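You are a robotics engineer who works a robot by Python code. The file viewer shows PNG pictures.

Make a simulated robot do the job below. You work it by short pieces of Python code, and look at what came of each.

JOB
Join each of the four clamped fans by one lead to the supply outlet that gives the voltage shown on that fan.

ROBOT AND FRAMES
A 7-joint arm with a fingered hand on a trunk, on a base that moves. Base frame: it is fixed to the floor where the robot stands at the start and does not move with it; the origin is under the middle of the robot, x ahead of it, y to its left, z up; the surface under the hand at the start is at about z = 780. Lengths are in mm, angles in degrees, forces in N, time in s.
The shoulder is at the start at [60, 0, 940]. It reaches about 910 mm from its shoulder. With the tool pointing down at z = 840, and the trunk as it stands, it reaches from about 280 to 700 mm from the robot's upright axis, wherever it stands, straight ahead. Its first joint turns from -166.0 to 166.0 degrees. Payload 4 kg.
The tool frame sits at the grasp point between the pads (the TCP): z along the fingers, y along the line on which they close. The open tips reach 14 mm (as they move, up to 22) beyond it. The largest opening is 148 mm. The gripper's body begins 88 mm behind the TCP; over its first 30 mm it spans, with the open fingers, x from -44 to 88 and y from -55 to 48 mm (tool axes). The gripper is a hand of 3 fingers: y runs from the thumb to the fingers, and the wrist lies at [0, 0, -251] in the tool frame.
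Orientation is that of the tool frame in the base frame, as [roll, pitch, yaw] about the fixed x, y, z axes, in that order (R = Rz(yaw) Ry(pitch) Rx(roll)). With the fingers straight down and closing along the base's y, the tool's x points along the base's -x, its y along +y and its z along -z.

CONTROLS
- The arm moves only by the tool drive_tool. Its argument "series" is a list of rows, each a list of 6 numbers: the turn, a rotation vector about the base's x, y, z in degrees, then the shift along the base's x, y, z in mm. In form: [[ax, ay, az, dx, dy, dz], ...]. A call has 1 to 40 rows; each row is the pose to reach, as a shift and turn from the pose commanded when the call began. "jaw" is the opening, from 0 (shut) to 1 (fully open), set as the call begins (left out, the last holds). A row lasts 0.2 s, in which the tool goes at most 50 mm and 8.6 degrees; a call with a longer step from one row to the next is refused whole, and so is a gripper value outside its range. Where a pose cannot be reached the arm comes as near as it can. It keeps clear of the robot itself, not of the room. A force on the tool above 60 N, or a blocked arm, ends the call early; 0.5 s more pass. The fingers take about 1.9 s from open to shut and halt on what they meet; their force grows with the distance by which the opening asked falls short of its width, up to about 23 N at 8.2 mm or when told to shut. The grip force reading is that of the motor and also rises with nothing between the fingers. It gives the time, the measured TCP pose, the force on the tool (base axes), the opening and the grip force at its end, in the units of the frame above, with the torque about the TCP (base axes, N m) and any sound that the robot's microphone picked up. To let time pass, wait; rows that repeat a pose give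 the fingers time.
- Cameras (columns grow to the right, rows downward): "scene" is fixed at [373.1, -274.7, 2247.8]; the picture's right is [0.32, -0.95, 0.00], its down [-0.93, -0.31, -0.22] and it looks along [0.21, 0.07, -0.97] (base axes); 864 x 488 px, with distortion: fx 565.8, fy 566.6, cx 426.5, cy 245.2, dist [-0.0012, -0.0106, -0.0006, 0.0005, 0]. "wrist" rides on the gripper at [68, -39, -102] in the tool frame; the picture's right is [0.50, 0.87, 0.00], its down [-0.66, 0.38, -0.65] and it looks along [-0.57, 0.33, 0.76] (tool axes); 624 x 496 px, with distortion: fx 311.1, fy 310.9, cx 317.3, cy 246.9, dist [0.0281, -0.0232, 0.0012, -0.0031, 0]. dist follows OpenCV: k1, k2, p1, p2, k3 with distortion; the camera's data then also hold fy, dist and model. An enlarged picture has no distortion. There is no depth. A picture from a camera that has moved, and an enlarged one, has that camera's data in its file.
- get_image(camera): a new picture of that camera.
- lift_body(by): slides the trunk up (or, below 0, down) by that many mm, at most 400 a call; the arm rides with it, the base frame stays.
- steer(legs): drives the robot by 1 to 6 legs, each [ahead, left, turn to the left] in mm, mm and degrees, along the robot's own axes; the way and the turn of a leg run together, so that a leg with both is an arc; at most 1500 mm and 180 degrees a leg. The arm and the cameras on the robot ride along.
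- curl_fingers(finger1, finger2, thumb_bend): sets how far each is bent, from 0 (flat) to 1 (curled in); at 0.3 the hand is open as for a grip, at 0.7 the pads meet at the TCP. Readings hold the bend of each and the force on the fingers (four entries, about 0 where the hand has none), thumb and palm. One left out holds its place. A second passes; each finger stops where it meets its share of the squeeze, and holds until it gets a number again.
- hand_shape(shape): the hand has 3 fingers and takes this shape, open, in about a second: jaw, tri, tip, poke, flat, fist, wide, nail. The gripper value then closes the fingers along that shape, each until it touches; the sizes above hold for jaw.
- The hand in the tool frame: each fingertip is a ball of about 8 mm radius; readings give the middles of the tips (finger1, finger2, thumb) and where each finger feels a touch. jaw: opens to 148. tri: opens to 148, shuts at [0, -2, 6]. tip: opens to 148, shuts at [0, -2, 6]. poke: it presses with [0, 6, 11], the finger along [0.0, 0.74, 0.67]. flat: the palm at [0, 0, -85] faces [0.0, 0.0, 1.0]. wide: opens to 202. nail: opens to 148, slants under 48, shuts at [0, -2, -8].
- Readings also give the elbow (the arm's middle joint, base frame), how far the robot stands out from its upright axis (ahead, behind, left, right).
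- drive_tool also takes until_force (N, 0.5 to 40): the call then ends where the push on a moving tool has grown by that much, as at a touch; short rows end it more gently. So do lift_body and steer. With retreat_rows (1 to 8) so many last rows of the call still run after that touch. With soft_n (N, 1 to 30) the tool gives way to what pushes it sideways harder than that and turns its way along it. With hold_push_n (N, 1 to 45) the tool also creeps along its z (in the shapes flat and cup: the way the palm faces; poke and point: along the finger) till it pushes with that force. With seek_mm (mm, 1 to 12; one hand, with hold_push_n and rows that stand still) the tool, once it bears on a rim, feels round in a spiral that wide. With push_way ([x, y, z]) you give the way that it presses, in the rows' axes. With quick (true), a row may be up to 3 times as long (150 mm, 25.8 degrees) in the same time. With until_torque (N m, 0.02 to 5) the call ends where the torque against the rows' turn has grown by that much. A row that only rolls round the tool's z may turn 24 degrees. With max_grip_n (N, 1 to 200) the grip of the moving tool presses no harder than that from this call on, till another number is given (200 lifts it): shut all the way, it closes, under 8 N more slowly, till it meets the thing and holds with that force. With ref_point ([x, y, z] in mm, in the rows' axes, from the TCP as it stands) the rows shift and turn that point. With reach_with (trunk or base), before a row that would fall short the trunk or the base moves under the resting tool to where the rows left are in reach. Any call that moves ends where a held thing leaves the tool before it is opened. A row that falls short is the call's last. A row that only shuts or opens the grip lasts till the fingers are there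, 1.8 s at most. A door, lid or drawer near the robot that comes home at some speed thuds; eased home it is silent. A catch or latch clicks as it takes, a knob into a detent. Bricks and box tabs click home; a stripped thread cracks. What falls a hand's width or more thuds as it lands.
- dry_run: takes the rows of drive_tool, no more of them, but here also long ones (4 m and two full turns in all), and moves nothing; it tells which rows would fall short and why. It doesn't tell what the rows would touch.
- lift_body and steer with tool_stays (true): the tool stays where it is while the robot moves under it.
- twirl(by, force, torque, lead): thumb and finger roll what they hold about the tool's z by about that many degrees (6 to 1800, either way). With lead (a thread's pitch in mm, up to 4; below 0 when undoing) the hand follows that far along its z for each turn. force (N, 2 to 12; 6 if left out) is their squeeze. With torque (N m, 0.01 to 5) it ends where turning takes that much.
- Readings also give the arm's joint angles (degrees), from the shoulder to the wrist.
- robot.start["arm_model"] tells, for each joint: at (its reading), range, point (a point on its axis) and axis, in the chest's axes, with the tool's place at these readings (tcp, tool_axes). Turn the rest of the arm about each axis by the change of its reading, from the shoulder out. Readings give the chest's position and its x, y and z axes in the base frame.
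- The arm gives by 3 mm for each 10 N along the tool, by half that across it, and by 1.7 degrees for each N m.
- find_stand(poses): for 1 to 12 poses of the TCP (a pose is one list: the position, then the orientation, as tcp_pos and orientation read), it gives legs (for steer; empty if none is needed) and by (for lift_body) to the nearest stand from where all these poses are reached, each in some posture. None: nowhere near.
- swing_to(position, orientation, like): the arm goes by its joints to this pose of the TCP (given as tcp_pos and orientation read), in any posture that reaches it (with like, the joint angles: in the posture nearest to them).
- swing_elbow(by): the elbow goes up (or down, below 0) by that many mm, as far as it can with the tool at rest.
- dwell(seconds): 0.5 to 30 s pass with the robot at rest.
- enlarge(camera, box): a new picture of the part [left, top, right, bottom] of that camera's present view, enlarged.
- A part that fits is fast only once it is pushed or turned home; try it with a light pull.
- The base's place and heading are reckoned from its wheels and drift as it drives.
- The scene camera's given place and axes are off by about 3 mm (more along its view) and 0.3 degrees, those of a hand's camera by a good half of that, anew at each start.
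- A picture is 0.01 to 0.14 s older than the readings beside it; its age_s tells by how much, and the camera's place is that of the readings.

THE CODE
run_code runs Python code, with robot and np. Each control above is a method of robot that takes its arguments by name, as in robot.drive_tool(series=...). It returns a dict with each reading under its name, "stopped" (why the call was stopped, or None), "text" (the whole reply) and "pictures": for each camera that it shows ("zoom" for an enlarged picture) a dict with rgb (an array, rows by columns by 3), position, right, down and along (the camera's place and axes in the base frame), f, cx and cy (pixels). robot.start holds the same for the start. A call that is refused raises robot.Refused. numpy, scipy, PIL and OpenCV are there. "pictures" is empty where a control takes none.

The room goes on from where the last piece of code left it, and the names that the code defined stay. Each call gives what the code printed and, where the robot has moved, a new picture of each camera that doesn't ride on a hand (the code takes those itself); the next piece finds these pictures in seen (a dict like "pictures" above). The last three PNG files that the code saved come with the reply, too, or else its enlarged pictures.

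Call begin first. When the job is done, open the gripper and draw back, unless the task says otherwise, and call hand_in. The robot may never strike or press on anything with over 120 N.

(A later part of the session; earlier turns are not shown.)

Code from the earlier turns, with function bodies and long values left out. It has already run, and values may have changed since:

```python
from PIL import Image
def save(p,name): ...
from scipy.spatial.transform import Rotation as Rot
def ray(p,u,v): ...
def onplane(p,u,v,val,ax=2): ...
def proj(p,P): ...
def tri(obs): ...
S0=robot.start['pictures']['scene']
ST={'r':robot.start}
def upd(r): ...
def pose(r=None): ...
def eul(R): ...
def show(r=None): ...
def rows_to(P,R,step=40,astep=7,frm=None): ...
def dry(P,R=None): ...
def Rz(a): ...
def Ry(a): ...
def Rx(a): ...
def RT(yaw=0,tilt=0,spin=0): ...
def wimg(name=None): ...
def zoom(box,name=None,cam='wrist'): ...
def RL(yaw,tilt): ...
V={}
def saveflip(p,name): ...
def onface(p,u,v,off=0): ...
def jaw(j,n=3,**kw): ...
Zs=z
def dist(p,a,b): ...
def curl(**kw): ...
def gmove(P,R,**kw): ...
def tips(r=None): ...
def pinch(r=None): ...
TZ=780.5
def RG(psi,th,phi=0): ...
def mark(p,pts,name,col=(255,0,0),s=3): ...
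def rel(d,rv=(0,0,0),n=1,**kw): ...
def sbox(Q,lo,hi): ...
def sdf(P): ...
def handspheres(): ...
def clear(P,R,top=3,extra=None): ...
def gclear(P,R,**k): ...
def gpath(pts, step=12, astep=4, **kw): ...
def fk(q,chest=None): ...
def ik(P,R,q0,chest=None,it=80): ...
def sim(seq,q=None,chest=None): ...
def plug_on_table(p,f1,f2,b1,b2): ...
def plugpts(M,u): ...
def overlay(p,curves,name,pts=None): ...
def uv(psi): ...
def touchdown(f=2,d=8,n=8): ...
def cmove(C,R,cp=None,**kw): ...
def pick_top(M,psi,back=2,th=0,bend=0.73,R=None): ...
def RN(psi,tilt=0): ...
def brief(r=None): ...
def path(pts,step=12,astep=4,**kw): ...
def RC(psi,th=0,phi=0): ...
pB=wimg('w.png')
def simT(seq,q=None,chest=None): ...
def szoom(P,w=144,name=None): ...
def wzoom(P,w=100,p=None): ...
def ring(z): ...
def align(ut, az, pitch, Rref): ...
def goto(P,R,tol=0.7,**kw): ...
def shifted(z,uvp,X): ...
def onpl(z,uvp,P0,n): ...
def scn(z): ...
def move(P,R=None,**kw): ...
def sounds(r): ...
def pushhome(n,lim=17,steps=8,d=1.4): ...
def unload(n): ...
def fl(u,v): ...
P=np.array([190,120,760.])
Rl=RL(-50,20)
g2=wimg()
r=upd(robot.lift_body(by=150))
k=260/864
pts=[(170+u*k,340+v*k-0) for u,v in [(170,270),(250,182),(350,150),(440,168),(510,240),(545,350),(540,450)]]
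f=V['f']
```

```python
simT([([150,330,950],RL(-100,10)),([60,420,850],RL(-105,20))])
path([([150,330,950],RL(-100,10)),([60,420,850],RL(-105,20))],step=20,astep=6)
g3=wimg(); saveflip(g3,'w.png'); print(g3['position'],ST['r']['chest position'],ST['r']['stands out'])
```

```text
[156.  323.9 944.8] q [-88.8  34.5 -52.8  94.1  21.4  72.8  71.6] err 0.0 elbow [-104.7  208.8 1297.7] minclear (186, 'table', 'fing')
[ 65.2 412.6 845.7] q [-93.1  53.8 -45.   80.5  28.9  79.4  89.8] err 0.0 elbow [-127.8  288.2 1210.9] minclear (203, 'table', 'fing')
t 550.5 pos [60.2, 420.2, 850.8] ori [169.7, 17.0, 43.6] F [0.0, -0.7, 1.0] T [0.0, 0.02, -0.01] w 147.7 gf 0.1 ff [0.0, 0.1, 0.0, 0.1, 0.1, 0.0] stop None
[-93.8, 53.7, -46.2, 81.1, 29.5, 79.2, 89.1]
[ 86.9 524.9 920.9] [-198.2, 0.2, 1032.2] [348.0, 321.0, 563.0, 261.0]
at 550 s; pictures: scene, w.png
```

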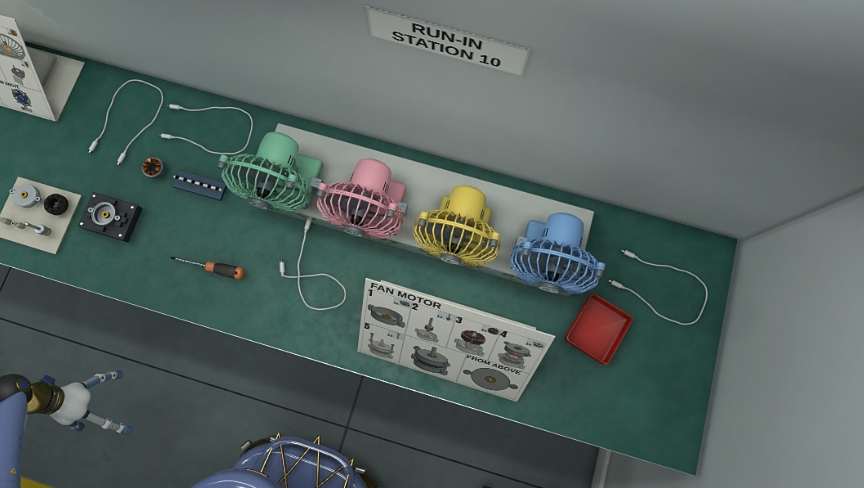

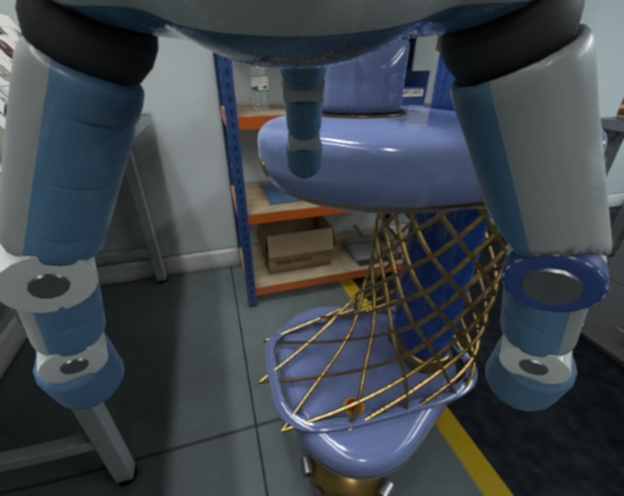

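```python
cx=np.array([-198.2,0,1032.2])
for uvp in [(258,140),(262,172),(295,197),(275,118),(380,212),(377,240),(360,300),(262,380)]:
    print(uvp,onplane(g3,*fl(*uvp),-20,ax=1)-cx)
print('post',onplane(g3,*fl(253,304),0),'leg',onplane(g3,*fl(122,482),0),onplane(g3,*fl(161,280),0))
print('wheel',onplane(g3,*fl(350,490),60)-cx*[1,1,0])
```

```text
(258, 140) [ 224.4  -20.  -209.9]
(262, 172) [ 221.7  -20.  -263.7]
(295, 197) [ 163.2  -20.  -315.6]
(275, 118) [ 194.   -20.  -177.1]
(380, 212) [ -17.5  -20.  -366.4]
(377, 240) [ -18.6  -20.  -432.7]
(360, 300) [   7.3  -20.  -594.1]
(262, 380) [ 261.5  -20.  -802.3]
post [  40.2 -613.9    0. ] leg [449.3  12.6   0. ] [ 473.  -926.7    0. ]
wheel [ 96.6 199.4  60. ]
at 550 s; pictures: none, as the robot has not moved
```

```python
def fkb(q,base):
    # base=(x,y,heading,chest z)
    p,R,pts,axs=fk(q,[0,0,0]); B=Rz(base[2]); c=np.array([base[0],base[1],base[3]])
    return B@p+c,B@R,pts@B.T+c,axs@B.T
def ikb(P,R,q0,base):
    B=Rz(base[2]); c=np.array([base[0],base[1],base[3]])
    return ik(B.T@(np.array(P,float)-c),B.T@R,q0,[0,0,0])
def curbase():
    r=ST['r']; return (r['chest position'][0],r['chest position'][1],r['robot x, y, heading'][2],r['chest position'][2])
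def armclear(q,base,top=3):
    p,R,pts,_=fkb(q,base); sh,el,wr=pts[1],pts[3],pts[5]
    S=[(*(sh+(el-sh)*t),50+7*(t==1)) for t in np.linspace(0,1,8)]+[(*(el+(wr-el)*t),46-9*t) for t in np.linspace(0,1,12)]
    B=Rz(base[2]); c=np.array([base[0],base[1],base[3]])
    S+=[(*(c+B@[70+100*np.cos(a),100*np.sin(a),-230]),58) for a in np.radians(np.arange(-90,91,15))]
    S=np.array(S); N=['upper']*8+['fore']*12+['chest']*13; res=[]
    for k,v in sdf(S[:,:3]).items():
        d=v-S[:,3]; i=int(np.argmin(d)); res.append((round(float(d[i])),k,N[i]))
    return sorted(res)[:top]
# hand model for three-finger shapes
def handspheres3():
    S=[]
    def seg(a,b,ra,rb,n,name):
        for t in np.linspace(0,1,n): S.append((*(np.array(a)*(1-t)+np.array(b)*t),ra*(1-t)+rb*t,name))
    for az in (30,150,270):
        u=uv(az); Z=np.array([0,0,1.])
        seg(u*25-11*Z,u*50-40*Z,9.5,11,4,'f%d'%az); seg(u*50-40*Z,u*38-90*Z,11,13,5,'p%d'%az)
    for a in range(0,360,30):
        c=uv(a); seg(c*34+[0,0,-102],c*34+[0,0,-125],14,14,2,'body')
    seg([0,0,-160],[0,0,-251],38,40,5,'wrist')
    seg([75,-43,-110],[40,-23,-125],21,10,3,'cam')
    return np.array([s[:4] for s in S],float),[s[4] for s in S]
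HS,HN=handspheres3()
def simb(seq,base=None,q=None):
    base=base or curbase(); q=np.array(ST['r']['joint angles'] if q is None else q,float); cur=fkb(q,base)[:2]
    for T,R in seq:
        T=np.array(T,float); worst=0; cl=(999,); ca=(999,)
        for row in rows_to(T,R,20,5,frm=cur):
            Ti,Ri=cur[0]+row[3:],Rot.from_rotvec(row[:3],degrees=True).as_matrix()@cur[1]
            q,e=ikb(Ti,Ri,q,base); worst=max(worst,e); cl=min(cl,clear(Ti,Ri)[0]); ca=min(ca,armclear(q,base)[0])
        print(T,'q',q,'err %.1f'%worst,cl,ca); cur=(T,R)
    return q
for base in [(185,-300,-25,1150),(175,-300,0,1150)]:
  for yaw in (90,-90):
    for sw in (0,-25,25):
        q,e=ikb([747,-662,780],RN(yaw),[10+sw*0.5,70,sw,60,0,50,-90-yaw-30 if yaw<0 else 150],base)
        print(base,yaw,q,round(e,1),fkb(q,base)[2][3],armclear(q,base),clear(np.array([747,-662,780.]),RN(yaw))[1:])
```

```text
(185, -300, -25, 1150) 90 [  9.   74.5   1.   54.3  -1.2  51.2 147. ] 0.0 [ 516.8 -511.7 1204.8] [(-4, 'cage', 'fore'), (35, 'sign', 'chest'), (82, 'table', 'chest')] [(33, 'cage', 'wrist'), (45, 'supply', 'f150')]
(185, -300, -25, 1150) 90 [  4.6  74.8  -8.8  54.3  10.9  51.6 141.3] 0.0 [ 527.4 -495.1 1203.5] [(-11, 'cage', 'fore'), (35, 'sign', 'chest'), (82, 'table', 'chest')] [(33, 'cage', 'wrist'), (45, 'supply', 'f150')]
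(185, -300, -25, 1150) 90 [ 13.4  75.   10.7  54.3 -13.2  51.8 152.7] 0.0 [ 505.6 -527.8 1202.9] [(2, 'cage', 'fore'), (35, 'sign', 'chest'), (82, 'table', 'chest')] [(33, 'cage', 'wrist'), (45, 'supply', 'f150')]
(185, -300, -25, 1150) -90 [  9.   74.5   1.   54.3  -1.2  51.2 -33. ] 0.0 [ 516.8 -511.7 1204.8] [(-4, 'cage', 'fore'), (35, 'sign', 'chest'), (82, 'table', 'chest')] [(20, 'fanbase', 'cam'), (26, 'supply', 'cam')]
(185, -300, -25, 1150) -90 [  4.5  74.8  -8.8  54.3  10.9  51.6 -38.7] 0.0 [ 527.5 -495.1 1203.5] [(-11, 'cage', 'fore'), (35, 'sign', 'chest'), (82, 'table', 'chest')] [(20, 'fanbase', 'cam'), (26, 'supply', 'cam')]
(185, -300, -25, 1150) -90 [ 13.4  75.   10.7  54.3 -13.2  51.8 -27.3] 0.0 [ 505.7 -527.8 1202.8] [(2, 'cage', 'fore'), (35, 'sign', 'chest'), (82, 'table', 'chest')] [(20, 'fanbase', 'cam'), (26, 'supply', 'cam')]
(175, -300, 0, 1150) 90 [ 34.1  78.9  -3.   44.7   3.5  56.5 143.3] 0.0 [ 513.3 -490.9 1179. ] [(-11, 'cage', 'fore'), (37, 'sign', 'chest'), (82, 'table', 'chest')] [(33, 'cage', 'wrist'), (45, 'supply', 'f150')]
(175, -300, 0, 1150) 90 [ 30.6  79.4 -12.5  44.7  14.7  57.  139. ] 0.0 [ 521.6 -478.4 1177. ] [(-17, 'cage', 'fore'), (37, 'sign', 'chest'), (82, 'table', 'chest')] [(33, 'cage', 'wrist'), (45, 'supply', 'f150')]
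(175, -300, 0, 1150) 90 [ 38.   79.1   7.3  44.7  -8.5  56.6 148.1] 0.0 [ 503.7 -504.2 1178.4] [(-6, 'cage', 'fore'), (37, 'sign', 'chest'), (82, 'table', 'chest')] [(33, 'cage', 'wrist'), (45, 'supply', 'f150')]
(175, -300, 0, 1150) -90 [ 34.1  79.   -3.   44.6   3.5  56.5 -36.6] 0.0 [ 513.3 -490.9 1178.9] [(-12, 'cage', 'fore'), (37, 'sign', 'chest'), (82, 'table', 'chest')] [(20, 'fanbase', 'cam'), (26, 'supply', 'cam')]
(175, -300, 0, 1150) -90 [ 30.6  79.4 -12.5  44.6  14.7  57.1 -41. ] 0.0 [ 521.6 -478.4 1176.9] [(-17, 'cage', 'fore'), (37, 'sign', 'chest'), (82, 'table', 'chest')] [(20, 'fanbase', 'cam'), (26, 'supply', 'cam')]
(175, -300, 0, 1150) -90 [ 38.   79.1   7.3  44.6  -8.5  56.7 -31.9] 0.0 [ 503.7 -504.2 1178.3] [(-6, 'cage', 'fore'), (37, 'sign', 'chest'), (82, 'table', 'chest')] [(20, 'fanbase', 'cam'), (26, 'supply', 'cam')]
at 550 s; pictures: none, as the robot has not moved
```

```python
path([([150,300,1000],RL(-90,0)),([180,50,1150],RN(-70))],step=25,astep=7)
r=upd(robot.lift_body(by=120)); print(r['trunk travel left (down, up)'],r['chest position'])
q,e=ikb([200,0,1290],RN(-65),[0,0,0,90,0,90,-25],curbase()); print(q,e)
r=upd(robot.swing_to(position=[200,0,1290],orientation=list(map(float,eul(RN(-65)))),like=list(map(float,q)))); show(); print(r['joint angles'])
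r=upd(robot.steer(legs=[[200,-280,0]])); show(); print(r['robot x, y, heading'],r['stands out'])
```

```text
t 555.7 pos [181.8, 49.6, 1147.8] ori [180.0, 0.0, 109.9] F [0.3, 0.2, -0.3] T [-0.01, 0.0, -0.01] w 147.7 gf 0.0 ff [0.1, 0.0, 0.0, 0.0, 0.0, 0.0] stop None
[-91.7, -21.2, -62.1, 97.8, -18.7, 92.3, 10.8]
[-587.0, 3.0] [-198.3, -0.2, 1152.3]
[ -0.   -3.4   0.   91.    0.   92.4 -25. ] 0.003407916319452059
t 560.7 pos [199.6, -0.3, 1289.8] ori [-180.0, 0.3, 114.8] F [0.2, 0.1, -0.5] T [-0.01, 0.01, -0.03] w 147.7 gf 0.0 ff [0.1, 0.1, 0.1, 0.0, 0.0, 0.0] stop None
[-5.4, -3.4, -5.2, 91.0, -0.5, 92.3, -24.6]
t 563.0 pos [400.4, -273.6, 1290.8] ori [-180.0, 0.4, 114.9] F [-0.5, -0.2, 0.1] T [-0.02, -0.02, 0.03] w 147.7 gf 0.1 ff [0.1, 0.1, 0.1, 0.0, 0.0, 0.1] stop None
[2.9, -276.1, 0.3] [477.0, 330.0, 323.0, 286.0]
at 563 s; pictures: scene
```

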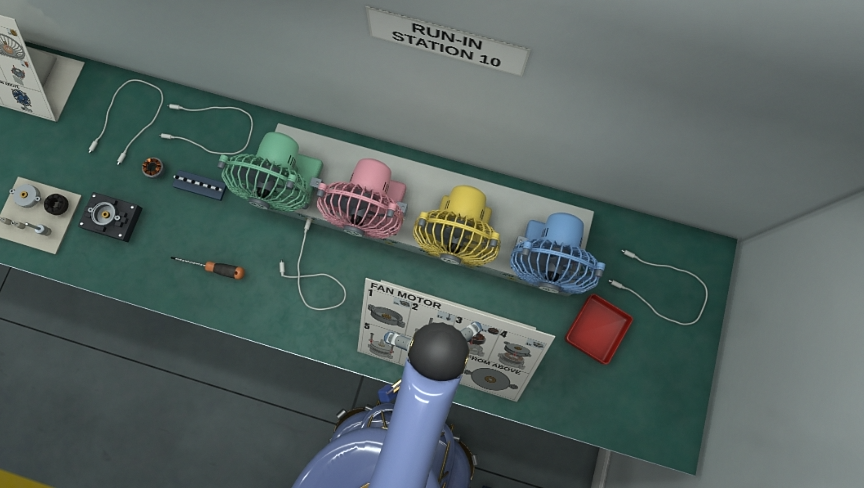

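```python
r=upd(robot.steer(legs=[[130,-8,0]])); show(); print(r['robot x, y, heading'],r['stands out'])
r=upd(robot.steer(legs=[[0,0,-25]])); show(); print(r['robot x, y, heading'],r['stands out'])
zoom([330,280,600,488],'z0.png',cam='scene')
```

```text
t 564.7 pos [527.6, -282.0, 1289.7] ori [-180.0, 0.3, 114.9] F [-0.4, 0.5, -0.5] T [-0.02, 0.04, 0.01] w 147.7 gf 0.0 ff [0.0, 0.0, 0.1, 0.0, 0.0, 0.0] stop None
[133.6, -285.1, 0.3] [478.0, 309.0, 322.0, 277.0]
t 566.4 pos [489.4, -451.4, 1288.9] ori [180.0, 0.1, 89.7] F [-0.3, 0.0, -0.3] T [-0.03, 0.03, 0.03] w 147.7 gf 0.1 ff [0.0, 0.1, 0.1, 0.0, 0.0, 0.0] stop None
[129.2, -278.7, -25.0] [477.0, 317.0, 322.0, 315.0]
at 566 s; pictures: scene, z0.png
```

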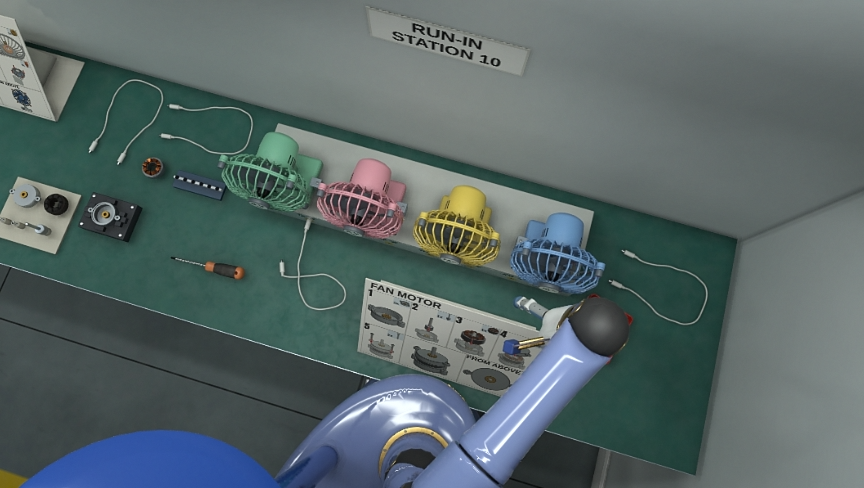

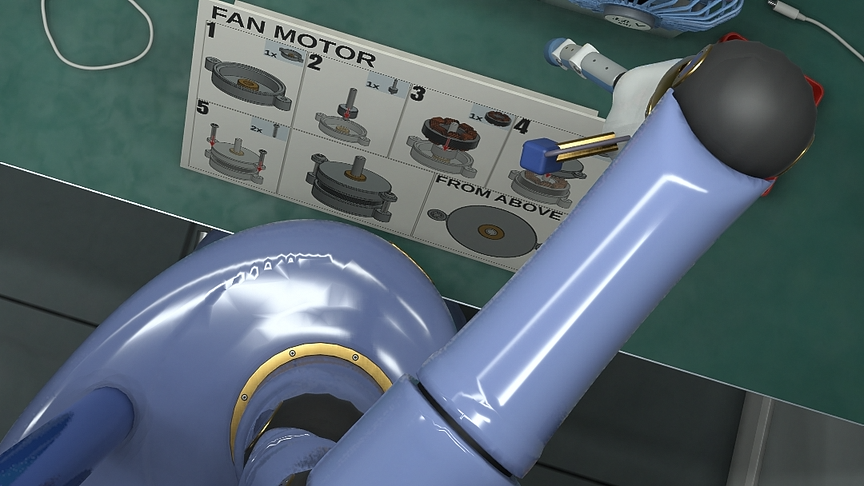

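```python
r=upd(robot.steer(legs=[[55,3,0]])); show(); print(r['robot x, y, heading'],r['stands out'])
b=curbase()
q1,e=ikb([690,-690,1050],RN(-90),[30,40,45,60,-30,80,-10],b); print(q1,e,fkb(q1,b)[2][3],armclear(q1,b))
simb([([735,-680,900],RN(-90)),([747,-662,780],RN(-90))],q=q1)
```

```text
t 567.7 pos [542.1, -472.5, 1290.3] ori [180.0, 0.1, 89.7] F [-0.5, -0.8, 0.6] T [0.01, 0.0, 0.02] w 147.7 gf 0.0 ff [0.0, 0.1, 0.0, 0.1, 0.1, 0.1] stop None
[182.2, -303.6, -25.0] [478.0, 340.0, 322.0, 313.0]
[ 34.8  50.6  42.6  63.7 -32.5  76.7 -21.2] 0.014766834695529118 [ 397.1 -555.3 1344.9] [(39, 'sign', 'chest'), (83, 'table', 'chest'), (185, 'cage', 'fore')]
[ 735. -680.  900.] q [ 27.3  66.5  37.5  59.  -37.9  65.3 -17.2] err 0.0 (-7, 'cage', 'cam') (39, 'sign', 'chest')
[ 747. -662.  780.] q [ 22.8  79.4  34.1  53.5 -41.1  57.  -15.2] err 0.0 (-7, 'cage', 'cam') (13, 'cage', 'fore')
at 568 s; pictures: scene
```

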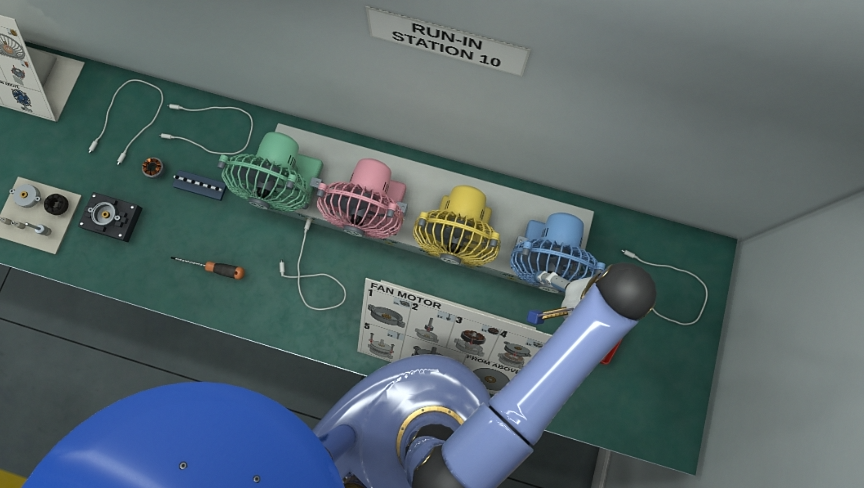

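```python
upd(robot.hand_shape(shape='nail')); jaw(0.3,2,max_grip_n=200)
move([600,-700,1250],RN(-90),step=25)
q1,e=ikb([620,-730,1150],RN(-90),[45,40,55,60,-35,80,-10],b); print(q1,e)
r=upd(robot.swing_to(position=[620,-730,1150],orientation=list(map(float,eul(RN(-90)))),like=list(map(float,q1)))); show(); print(r['joint angles'])
simb([([700,-730,950],RN(-90)),([735,-710,850],RN(-90)),([747,-662,810],RN(-90)),([747,-662,780],RN(-90))])
path([([700,-730,950],RN(-90)),([730,-705,855],RN(-90))],step=15)
print(armclear(ST['r']['joint angles'],curbase()))
wimg('w.png'); zA=wzoom([747,-662,786],200); save(zA,'z1.png')
```

```text
t 573.9 pos [600.2, -699.4, 1250.9] ori [180.0, 0.1, 89.8] F [0.4, -0.3, -0.1] T [-0.01, 0.02, 0.01] w 43.3 gf 0.0 ff [0.0, 0.1, 0.0, 0.0, 0.2, 0.0] stop None
[ 47.3  45.8  55.1  59.7 -36.   89.9 -27.2] 0.006346362681976913
t 576.0 pos [620.4, -729.0, 1148.7] ori [-179.7, -0.2, 90.1] F [-0.2, -0.1, 0.3] T [0.04, -0.02, -0.02] w 43.3 gf 0.0 ff [0.0, 0.1, 0.1, 0.0, 0.0, 0.0] stop None
[45.7, 45.1, 51.9, 59.2, -33.8, 89.5, -28.4]
[ 700. -730.  950.] q [ 34.8  65.   44.8  56.  -42.   72.7 -22.1] err 0.0 (47, 'cage', 'cam') (40, 'sign', 'chest')
[ 735. -710.  850.] q [ 28.   76.7  41.8  48.5 -44.8  67.  -20.2] err 0.0 (31, 'cage', 'cam') (40, 'sign', 'chest')
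[ 747. -662.  810.] q [ 25.4  77.6  40.2  55.3 -46.4  60.6 -12.9] err 0.0 (12, 'cage', 'cam') (24, 'cage', 'fore')
[ 747. -662.  780.] q [ 24.5  81.2  39.4  52.7 -47.1  59.  -13.4] err 0.0 (1, 'table', 'f30') (13, 'cage', 'fore')
t 580.7 pos [729.6, -703.4, 855.1] ori [179.8, 0.1, 90.1] F [0.1, -0.2, 0.4] T [0.03, 0.02, -0.01] w 43.3 gf 0.0 ff [0.0, 0.1, 0.0, 0.1, 0.0, 0.1] stop None
[29.1, 73.9, 40.9, 53.7, -43.8, 64.9, -18.8]
[(39, 'sign', 'chest'), (72, 'cage', 'fore'), (84, 'table', 'chest')]
at 581 s; pictures: scene, w.png, z1.png
```

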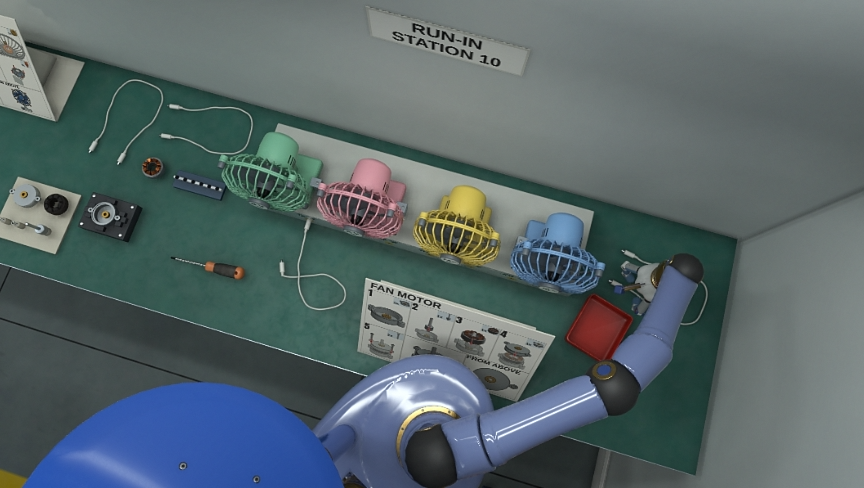

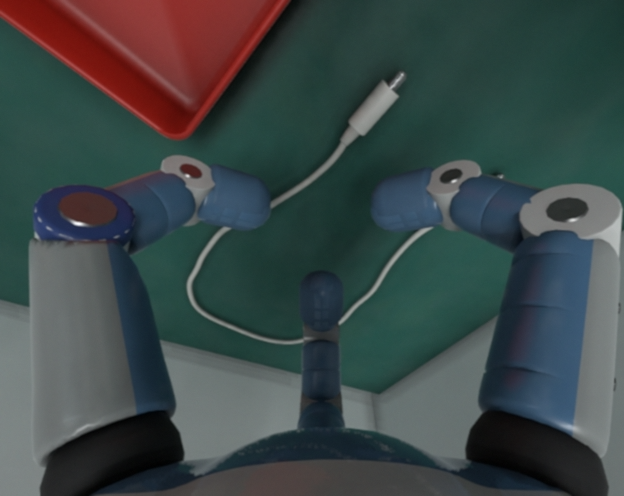

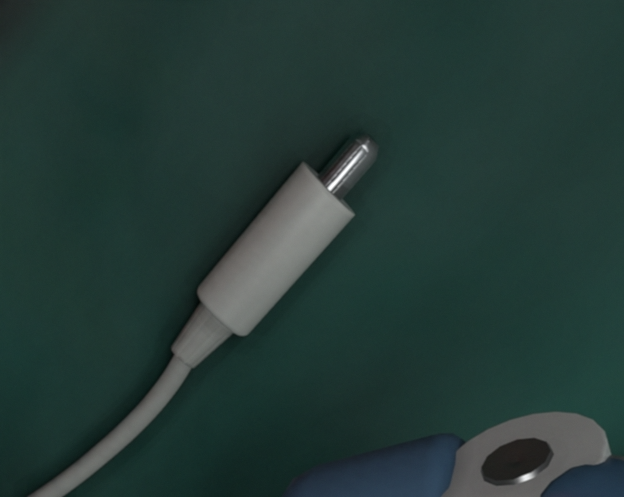

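```python
M,psi=plug_on_table(zA,(303,161),(355,214),(197,292),(245,336))
pw=wimg()
print(tri([(pw,178,135),(Zs,467,199)]))
for z in (805,812): print(onplane(pw,195,133,z),onplane(pw,288,5,z))
```

```text
mid [ 741.6 -665.8  786.5] psi 82.1 len 25.8
(array([ 664.5, -719.9,  814.4]), [4.8, 4.8])
[ 667.5 -715.2  805. ] [ 684.7 -648.   805. ]
[ 668.5 -711.5  812. ] [ 684.9 -647.4  812. ]
at 581 s; pictures: none, as the robot has not moved
```

```python
def pick_nail(M,R,op=0.15,hover=20):
    jaw(op,2,max_grip_n=200)
    T=M-R@np.array([0,-4,0]); T[2]=TZ
    r=move(T+[0,0,hover],R,quiet=True,step=8,until_force=4)
    if r['stopped']: return False
    goto(T+[0,0,8],R,step=4,until_force=4)
    if ST['r']['stopped']: return False
    z1=zoom([230,150,430,310])
    touchdown(f=3,d=14,n=10); brief()
    r=upd(robot.drive_tool(series=[[0]*6]*3,jaw=0,max_grip_n=5,hold_push_n=3)); brief()
    rel([0,0,12],n=2); jaw(0,3,max_grip_n=10); upd(robot.dwell(seconds=1)); brief()
    z2=zoom([230,150,430,310]); Image.fromarray(np.hstack([z1['rgb'],z2['rgb']])).save('g.png')
    ff=ST['r']['finger forces']; return min(ff[0],ff[1],ff[4])>2
R=RN(psi-180)
jaw(0.15,2)
move([745,-690,830],R,step=10); print(armclear(ST['r']['joint angles'],curbase()))
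ok=pick_nail(M,R); print(ok,armclear(ST['r']['joint angles'],curbase()))
```

```text
t 583.3 pos [744.8, -692.3, 828.9] ori [179.9, 0.0, 81.8] F [-1.1, -0.6, 0.1] T [0.02, 0.02, -0.02] w 21.4 gf 0.1 ff [0.0, 0.1, 0.0, 0.0, 0.0, 0.0] stop None
[(39, 'sign', 'chest'), (45, 'cage', 'fore'), (84, 'table', 'chest')]
[745.6, -667.2, 778.9] F [-0.2, -0.1, 1.7] w 22.4 tips [[16.4, 9.0, -7.8], [-16.1, 8.2, -7.9], [-0.3, -19.2, -7.6]] ff [0.0, 1.1, 0.0, 0.0, 0.2, 0.1] touch [None, [-14.7, 8.4, 0.5], None] STOP:stopped in row 9: the force on the tool changed by as much as was asked; the commanded pose now lies on the row's line, as far along as the tool got
[746.4, -668.2, 779.7] F [-0.2, -1.1, 2.7] w 16.1 tips [[12.9, 7.0, -9.2], [-12.2, 7.2, -9.2], [0.4, -15.7, -9.5]] ff [3.5, 1.9, 0.0, 0.0, 6.3, 0.0] touch [[10.4, 2.3, -8.4], [-10.4, 0.7, -8.3], [-0.3, -11.5, -5.9]] 
[745.9, -665.7, 788.4] F [-1.1, -0.6, 0.3] w 15.2 tips [[11.7, 6.5, -9.0], [-12.4, 6.8, -9.7], [-0.4, -15.6, -8.8]] ff [5.2, 2.9, 0.1, 0.0, 7.4, 0.1] touch [[10.3, 1.6, -7.9], [-11.1, 0.5, -8.0], [0.0, -10.1, -8.0]] 
True [(19, 'cage', 'fore'), (39, 'sign', 'chest'), (84, 'table', 'chest')]
at 594 s; pictures: scene, g.png
```

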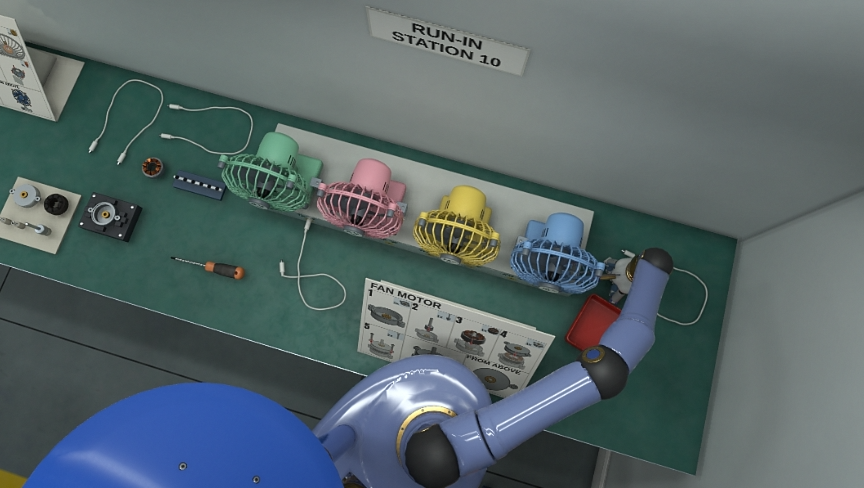

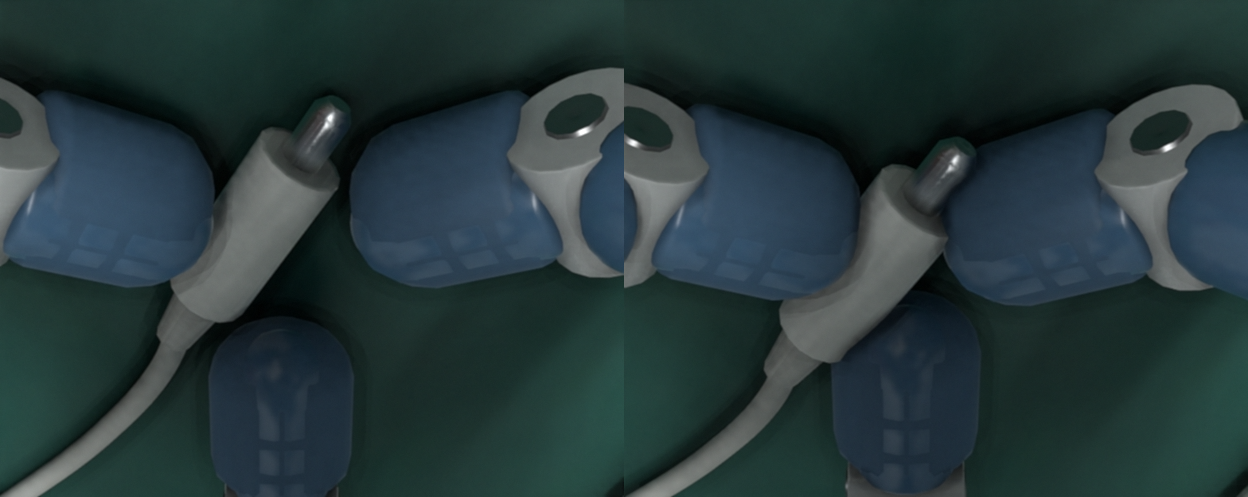

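```python
def lean(R,az,t): return Rz(az)@Ry(-t)@Rz(-az)@R
R0=pose()[1]; R1=RN(55-180)
seq=[([745,-695,820],R0),([735,-725,930],R0),([740,-735,1100],lean(R1,-35,20)),([780,-740,1340],lean(R1,-35,55)),([740,-720,1460],lean(R1,-35,70)),([600,-620,1690],lean(R1,-35,90))]
simb(seq)
path(seq[:3],step=12); brief()
if ST['r']['finger forces'][4]>3:
    path(seq[3:4],step=10); brief(); wimg('w.png')
```

```text
[ 745. -695.  820.] q [ 25.2  78.6  37.8  48.2 -41.9  63.4 -11.9] err 0.0 (21, 'table', 'f270') (29, 'cage', 'fore')
[ 735. -725.  930.] q [ 27.7  70.3  40.5  45.  -39.1  74.4 -16.6] err 0.0 (22, 'cage', 'cam') (39, 'sign', 'chest')
[ 740. -735. 1100.] q [ 36.8  45.   41.9  66.8 -33.7  58.6  13.9] err 0.0 (35, 'cage', 'cam') (39, 'sign', 'chest')
[ 780. -740. 1340.] q [ 43.6  26.2  47.5  70.6 -33.2  37.3  17.4] err 0.0 (101, 'cage', 'cam') (39, 'sign', 'chest')
[ 740. -720. 1460.] q [ 59.7  13.   56.6  76.6 -21.6  26.6  11.3] err 0.0 (166, 'wall', 'f30') (39, 'sign', 'chest')
[ 600. -620. 1690.] q [ 75.2 -17.7  33.5  71.   53.8  41.7 -34.1] err 0.0 (212, 'wall', 'f30') (39, 'sign', 'chest')
t 599.8 pos [739.6, -737.8, 1100.7] ori [160.2, -0.2, 54.7] F [-0.4, -1.6, 0.2] T [0.04, -0.02, 0.03] w 14.7 gf 7.2 ff [5.5, 3.3, 0.0, 0.0, 8.4, 0.1] stop None
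[36.4, 45.5, 41.7, 65.5, -33.3, 59.5, 13.5]
[739.6, -737.8, 1100.7] F [-0.4, -1.6, 0.2] w 14.7 tips [[11.7, 6.5, -9.0], [-12.7, 6.6, -9.3], [-0.4, -15.6, -8.8]] ff [5.5, 3.3, 0.0, 0.0, 8.4, 0.1] touch [[10.3, 2.2, -8.3], [-11.1, 1.2, -7.2], [0.1, -10.0, -8.0]] 
t 605.3 pos [779.9, -738.8, 1341.2] ori [124.9, 0.2, 54.9] F [-0.1, -0.6, 0.1] T [0.01, -0.03, 0.01] w 13.9 gf 7.0 ff [5.1, 2.9, 0.1, 0.0, 7.6, 0.0] stop None
[42.5, 25.7, 46.2, 70.5, -32.4, 37.2, 17.2]
[779.9, -738.8, 1341.2] F [-0.1, -0.6, 0.1] w 13.9 tips [[11.7, 6.5, -9.0], [-12.7, 6.6, -9.3], [-0.5, -15.4, -9.0]] ff [5.1, 2.9, 0.1, 0.0, 7.6, 0.0] touch [[9.0, 1.6, -7.5], [-10.8, -0.6, -5.2], [0.1, -9.8, -6.6]]
at 606 s; pictures: scene, w.png
```

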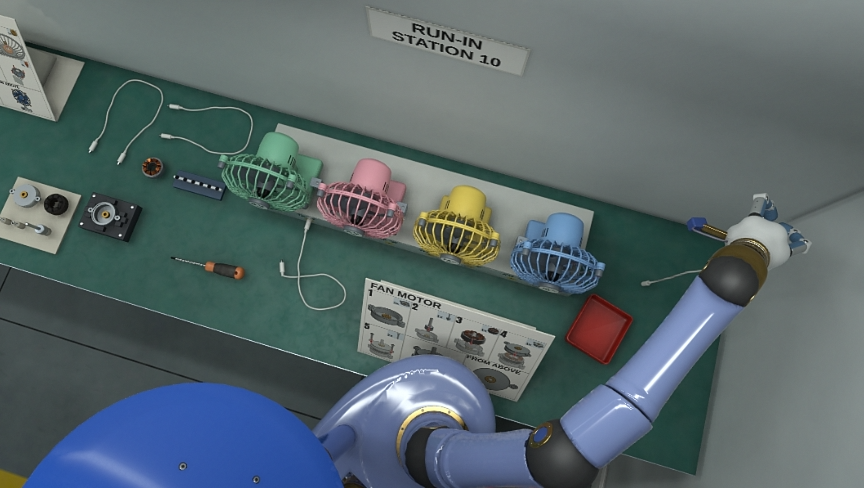

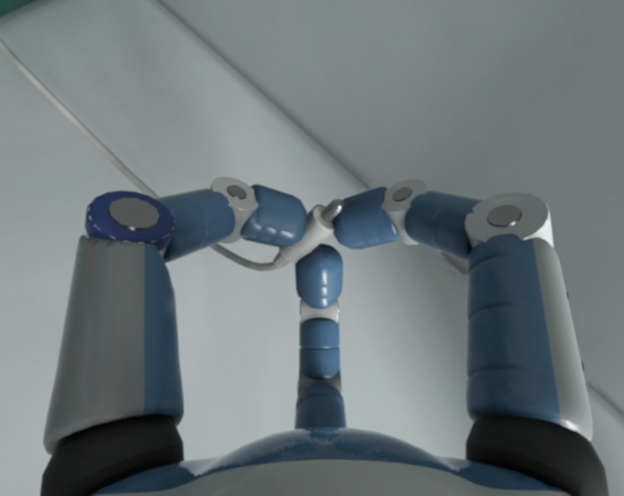

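```python
path(seq[4:],step=8,astep=3); brief()
wimg('w.png')
```

```text
t 620.3 pos [599.8, -622.5, 1690.2] ori [89.6, 0.4, 55.1] F [0.2, -0.5, -0.4] T [0.01, -0.01, -0.01] w 13.6 gf 10.2 ff [6.0, 5.6, 0.0, 0.0, 10.7, 0.0] stop None
[74.2, -16.9, 33.5, 70.4, 52.9, 41.0, -34.2]
[599.8, -622.5, 1690.2] F [0.2, -0.5, -0.4] w 13.6 tips [[9.7, 5.8, -8.2], [-11.3, 5.8, -8.7], [-0.5, -15.4, -9.0]] ff [6.0, 5.6, 0.0, 0.0, 10.7, 0.0] touch [[8.7, -0.3, -3.4], [-10.2, 0.6, -5.5], [-2.0, -10.0, -5.9]]
at 621 s; pictures: scene, w.png
```

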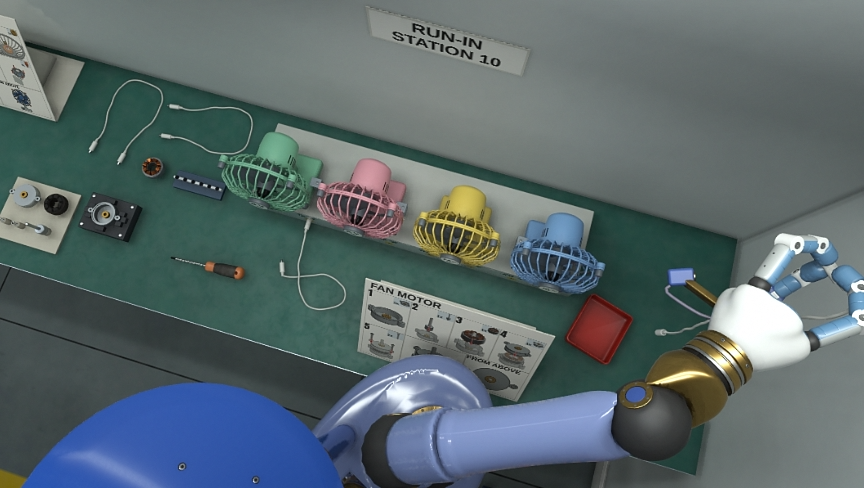

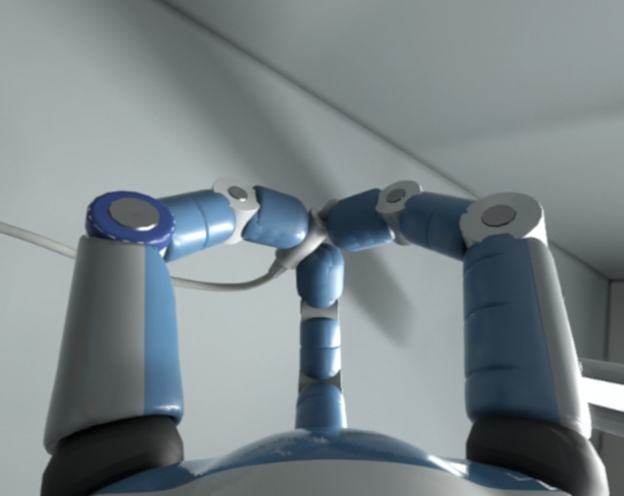

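```python
z1=zoom([250,170,390,290]); upd(robot.dwell(seconds=1)); brief()
z2=zoom([250,170,390,290]); Image.fromarray(np.hstack([z1['rgb'],z2['rgb']])).save('g.png')
zoom([740,210,864,340],'z0.png',cam='scene')
```

```text
[599.5, -622.0, 1690.3] F [-0.3, 0.3, -0.5] w 13.6 tips [[9.7, 5.8, -8.2], [-11.3, 5.8, -8.7], [-0.5, -15.4, -9.0]] ff [6.1, 6.2, 0.0, 0.1, 12.0, 0.0] touch [[9.4, 0.4, -4.4], [-10.3, 0.2, -5.9], [-2.3, -10.1, -4.4]]
at 627 s; pictures: scene, g.png, z0.png
```

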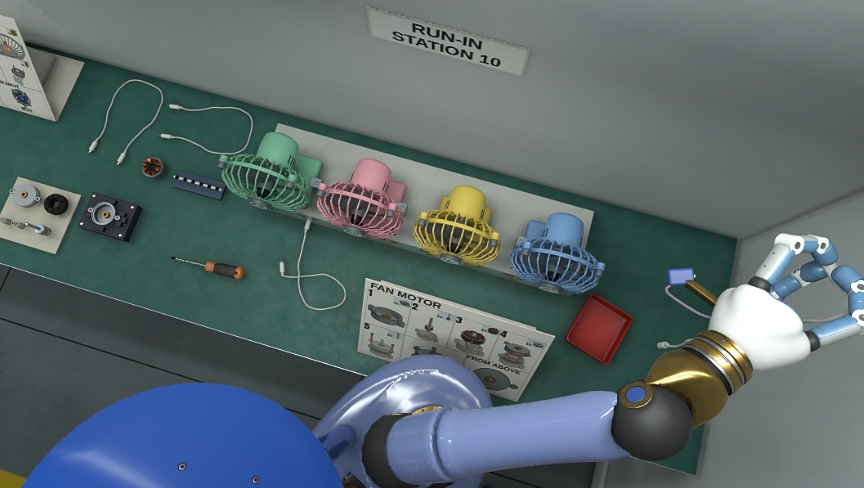

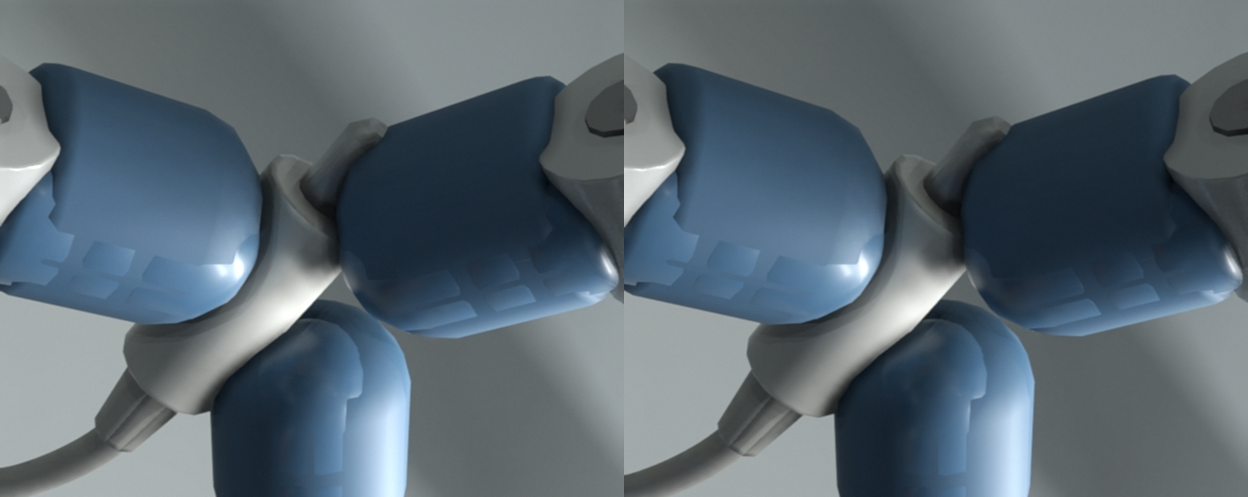

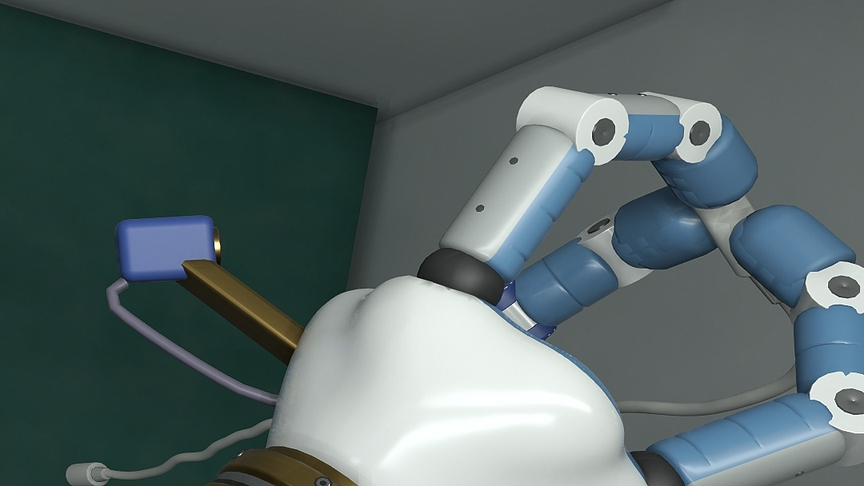

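```python
R=pose()[1]
r=move([500,-740,1600],lean(R1,-50,85),step=10,astep=3,max_grip_n=6); brief()
z1=zoom([250,170,390,290]); upd(robot.dwell(seconds=5)); brief()
z2=zoom([250,170,390,290]); Image.fromarray(np.hstack([z1['rgb'],z2['rgb']])).save('g.png')
```

```text
t 633.5 pos [500.7, -739.7, 1600.7] ori [95.4, 14.4, 40.9] F [0.1, -0.2, -0.8] T [0.01, -0.02, 0.0] w 13.6 gf 6.2 ff [3.8, 3.6, 0.2, 0.0, 7.4, 0.1] stop None
[500.7, -739.7, 1600.7] F [0.1, -0.2, -0.8] w 13.6 tips [[11.6, 6.2, -9.5], [-11.3, 5.8, -8.7], [-0.5, -15.4, -9.0]] ff [3.8, 3.6, 0.2, 0.0, 7.4, 0.1] touch [[9.1, -0.3, -3.8], [-9.4, -0.4, -6.4], [-1.3, -10.6, -4.6]] 
[500.9, -739.3, 1600.9] F [-0.2, 0.3, -0.9] w 13.4 tips [[11.6, 6.2, -9.5], [-11.3, 5.8, -8.7], [-0.5, -15.4, -9.0]] ff [3.1, 4.2, 0.1, 0.0, 7.8, 0.0] touch [[8.6, -1.5, -2.4], [-9.9, 1.0, -5.8], [-3.9, -9.2, -2.8]]
at 640 s; pictures: scene, g.png
```

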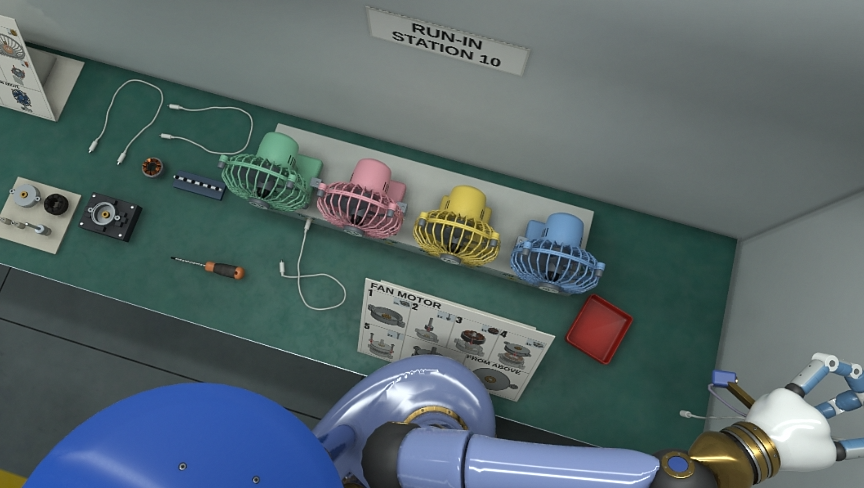

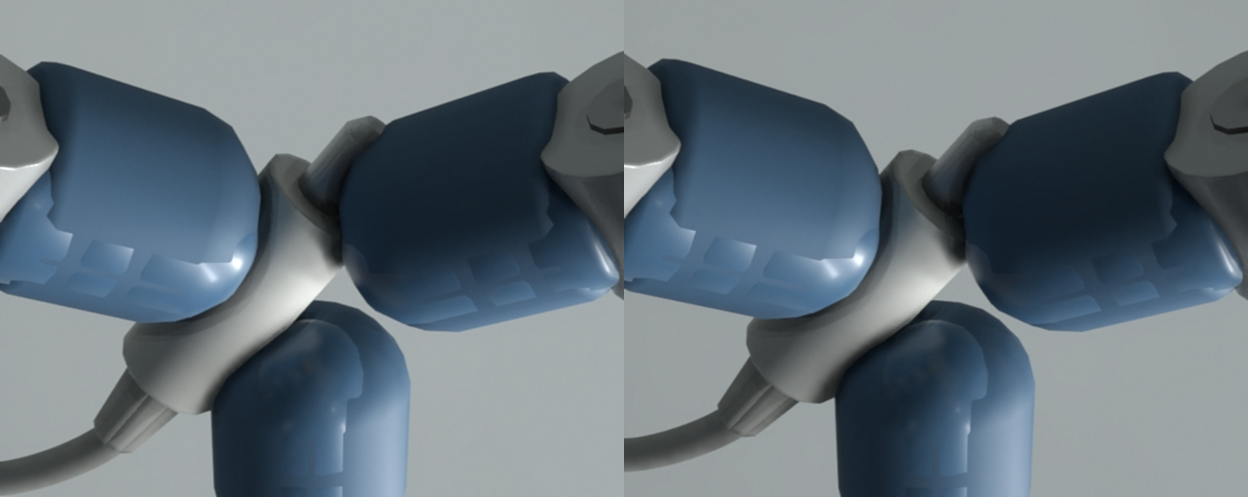

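```python
seq=[([500,-780,1330],lean(R1,-55,45)),([480,-740,1100],lean(R1,-55,15)),([460,-660,900],R1),([460,-640,800],R1)]
simb(seq)
path(seq,step=25,astep=6); brief()
if ST['r']['finger forces'][4]>1:
    touchdown(f=2,d=24,n=8); brief()
jaw(0.25,3,max_grip_n=200); rel([0,0,70],n=3); wimg('w.png')
zoom([500,300,760,488],'z0.png',cam='scene')
```

```text
[ 500. -780. 1330.] q [ 82.7  -3.2  43.5  95.8  12.1  42.4 -34. ] err 0.0 (153, 'wall', 'f150') (40, 'sign', 'chest')
[ 480. -740. 1100.] q [ 71.1  17.9  43.1 105.8 -16.4  46.8 -11.1] err 0.0 (155, 'wall', 'f150') (40, 'sign', 'chest')
[ 460. -660.  900.] q [ 55.6  36.5  29.6 118.2 -32.4  33.3   7. ] err 0.0 (52, 'sign', 'cam') (40, 'sign', 'chest')
[ 460. -640.  800.] q [ 43.6  48.5  16.4 118.9 -42.3  18.3  18.3] err 0.0 (21, 'sign', 'cam') (40, 'sign', 'chest')
t 650.2 pos [456.8, -640.3, 801.4] ori [179.9, -0.2, 55.2] F [-0.4, -0.4, 0.2] T [-0.03, 0.01, 0.03] w 14.0 gf 6.3 ff [2.4, 3.7, 0.0, 0.1, 5.7, 0.1] stop None
[43.5, 47.9, 16.3, 119.4, -40.9, 18.2, 16.7]
[456.8, -640.3, 801.4] F [-0.4, -0.4, 0.2] w 14.0 tips [[11.6, 6.2, -9.5], [-13.3, 7.5, -9.7], [-0.5, -15.4, -9.0]] ff [2.4, 3.7, 0.0, 0.1, 5.7, 0.1] touch [[7.8, -1.1, -3.8], [-10.3, 0.4, -3.8], [-3.0, -9.6, -2.8]] 
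[458.6, -641.0, 783.5] F [0.2, 0.9, 1.4] w 14.6 tips [[11.6, 6.2, -9.5], [-10.9, 6.4, -10.6], [-0.5, -15.4, -9.0]] ff [2.8, 4.4, 0.1, 0.0, 6.4, 0.0] touch [[8.7, 0.5, -4.3], [-9.7, 1.5, -5.0], [-2.6, -8.7, -3.9]] STOP:stopped in row 8: the force on the tool changed by as much as was asked; the commanded pose now lies on the row's line, as far along as the tool got
at 655 s; pictures: scene, w.png, z0.png
```

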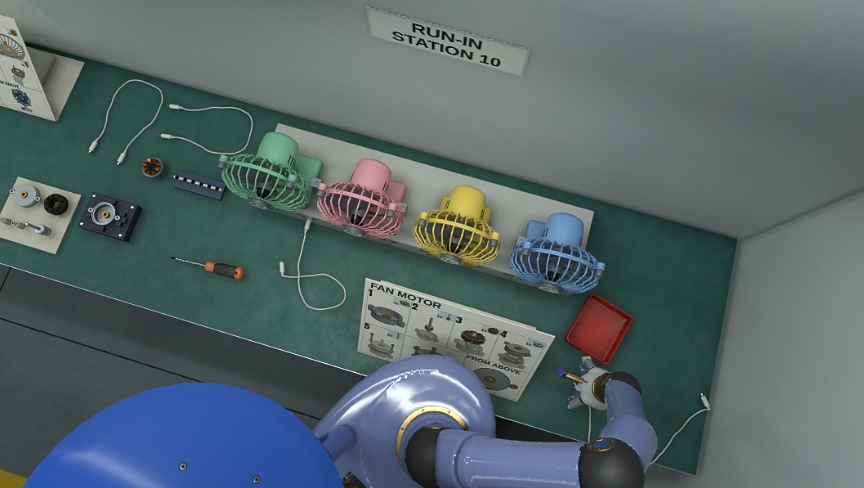

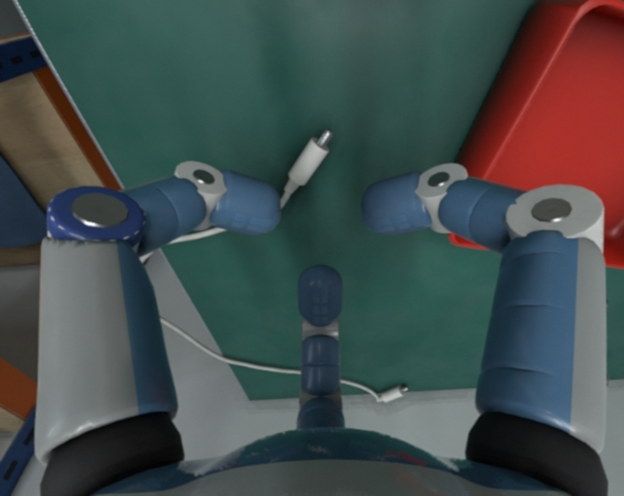

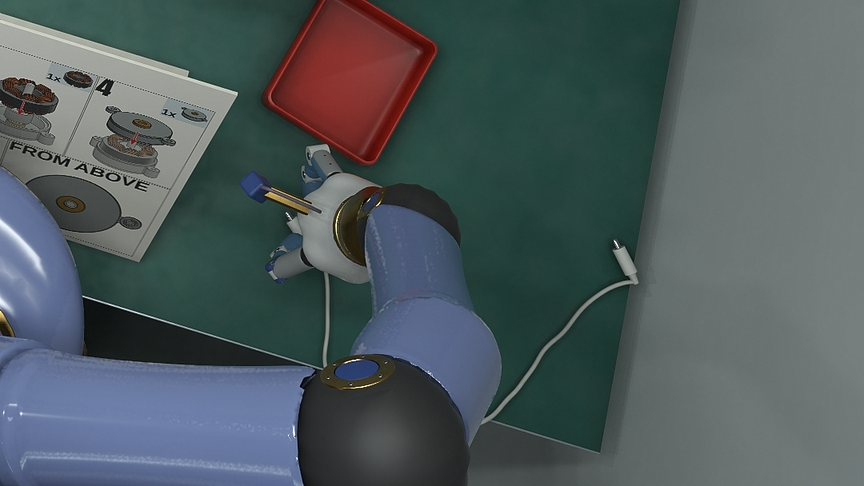

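```python
zA=wzoom([458,-640,786],160); save(zA,'z1.png')
upd(robot.hand_shape(shape='jaw')) if False else None
```

```text
at 655 s; pictures: z1.png
```

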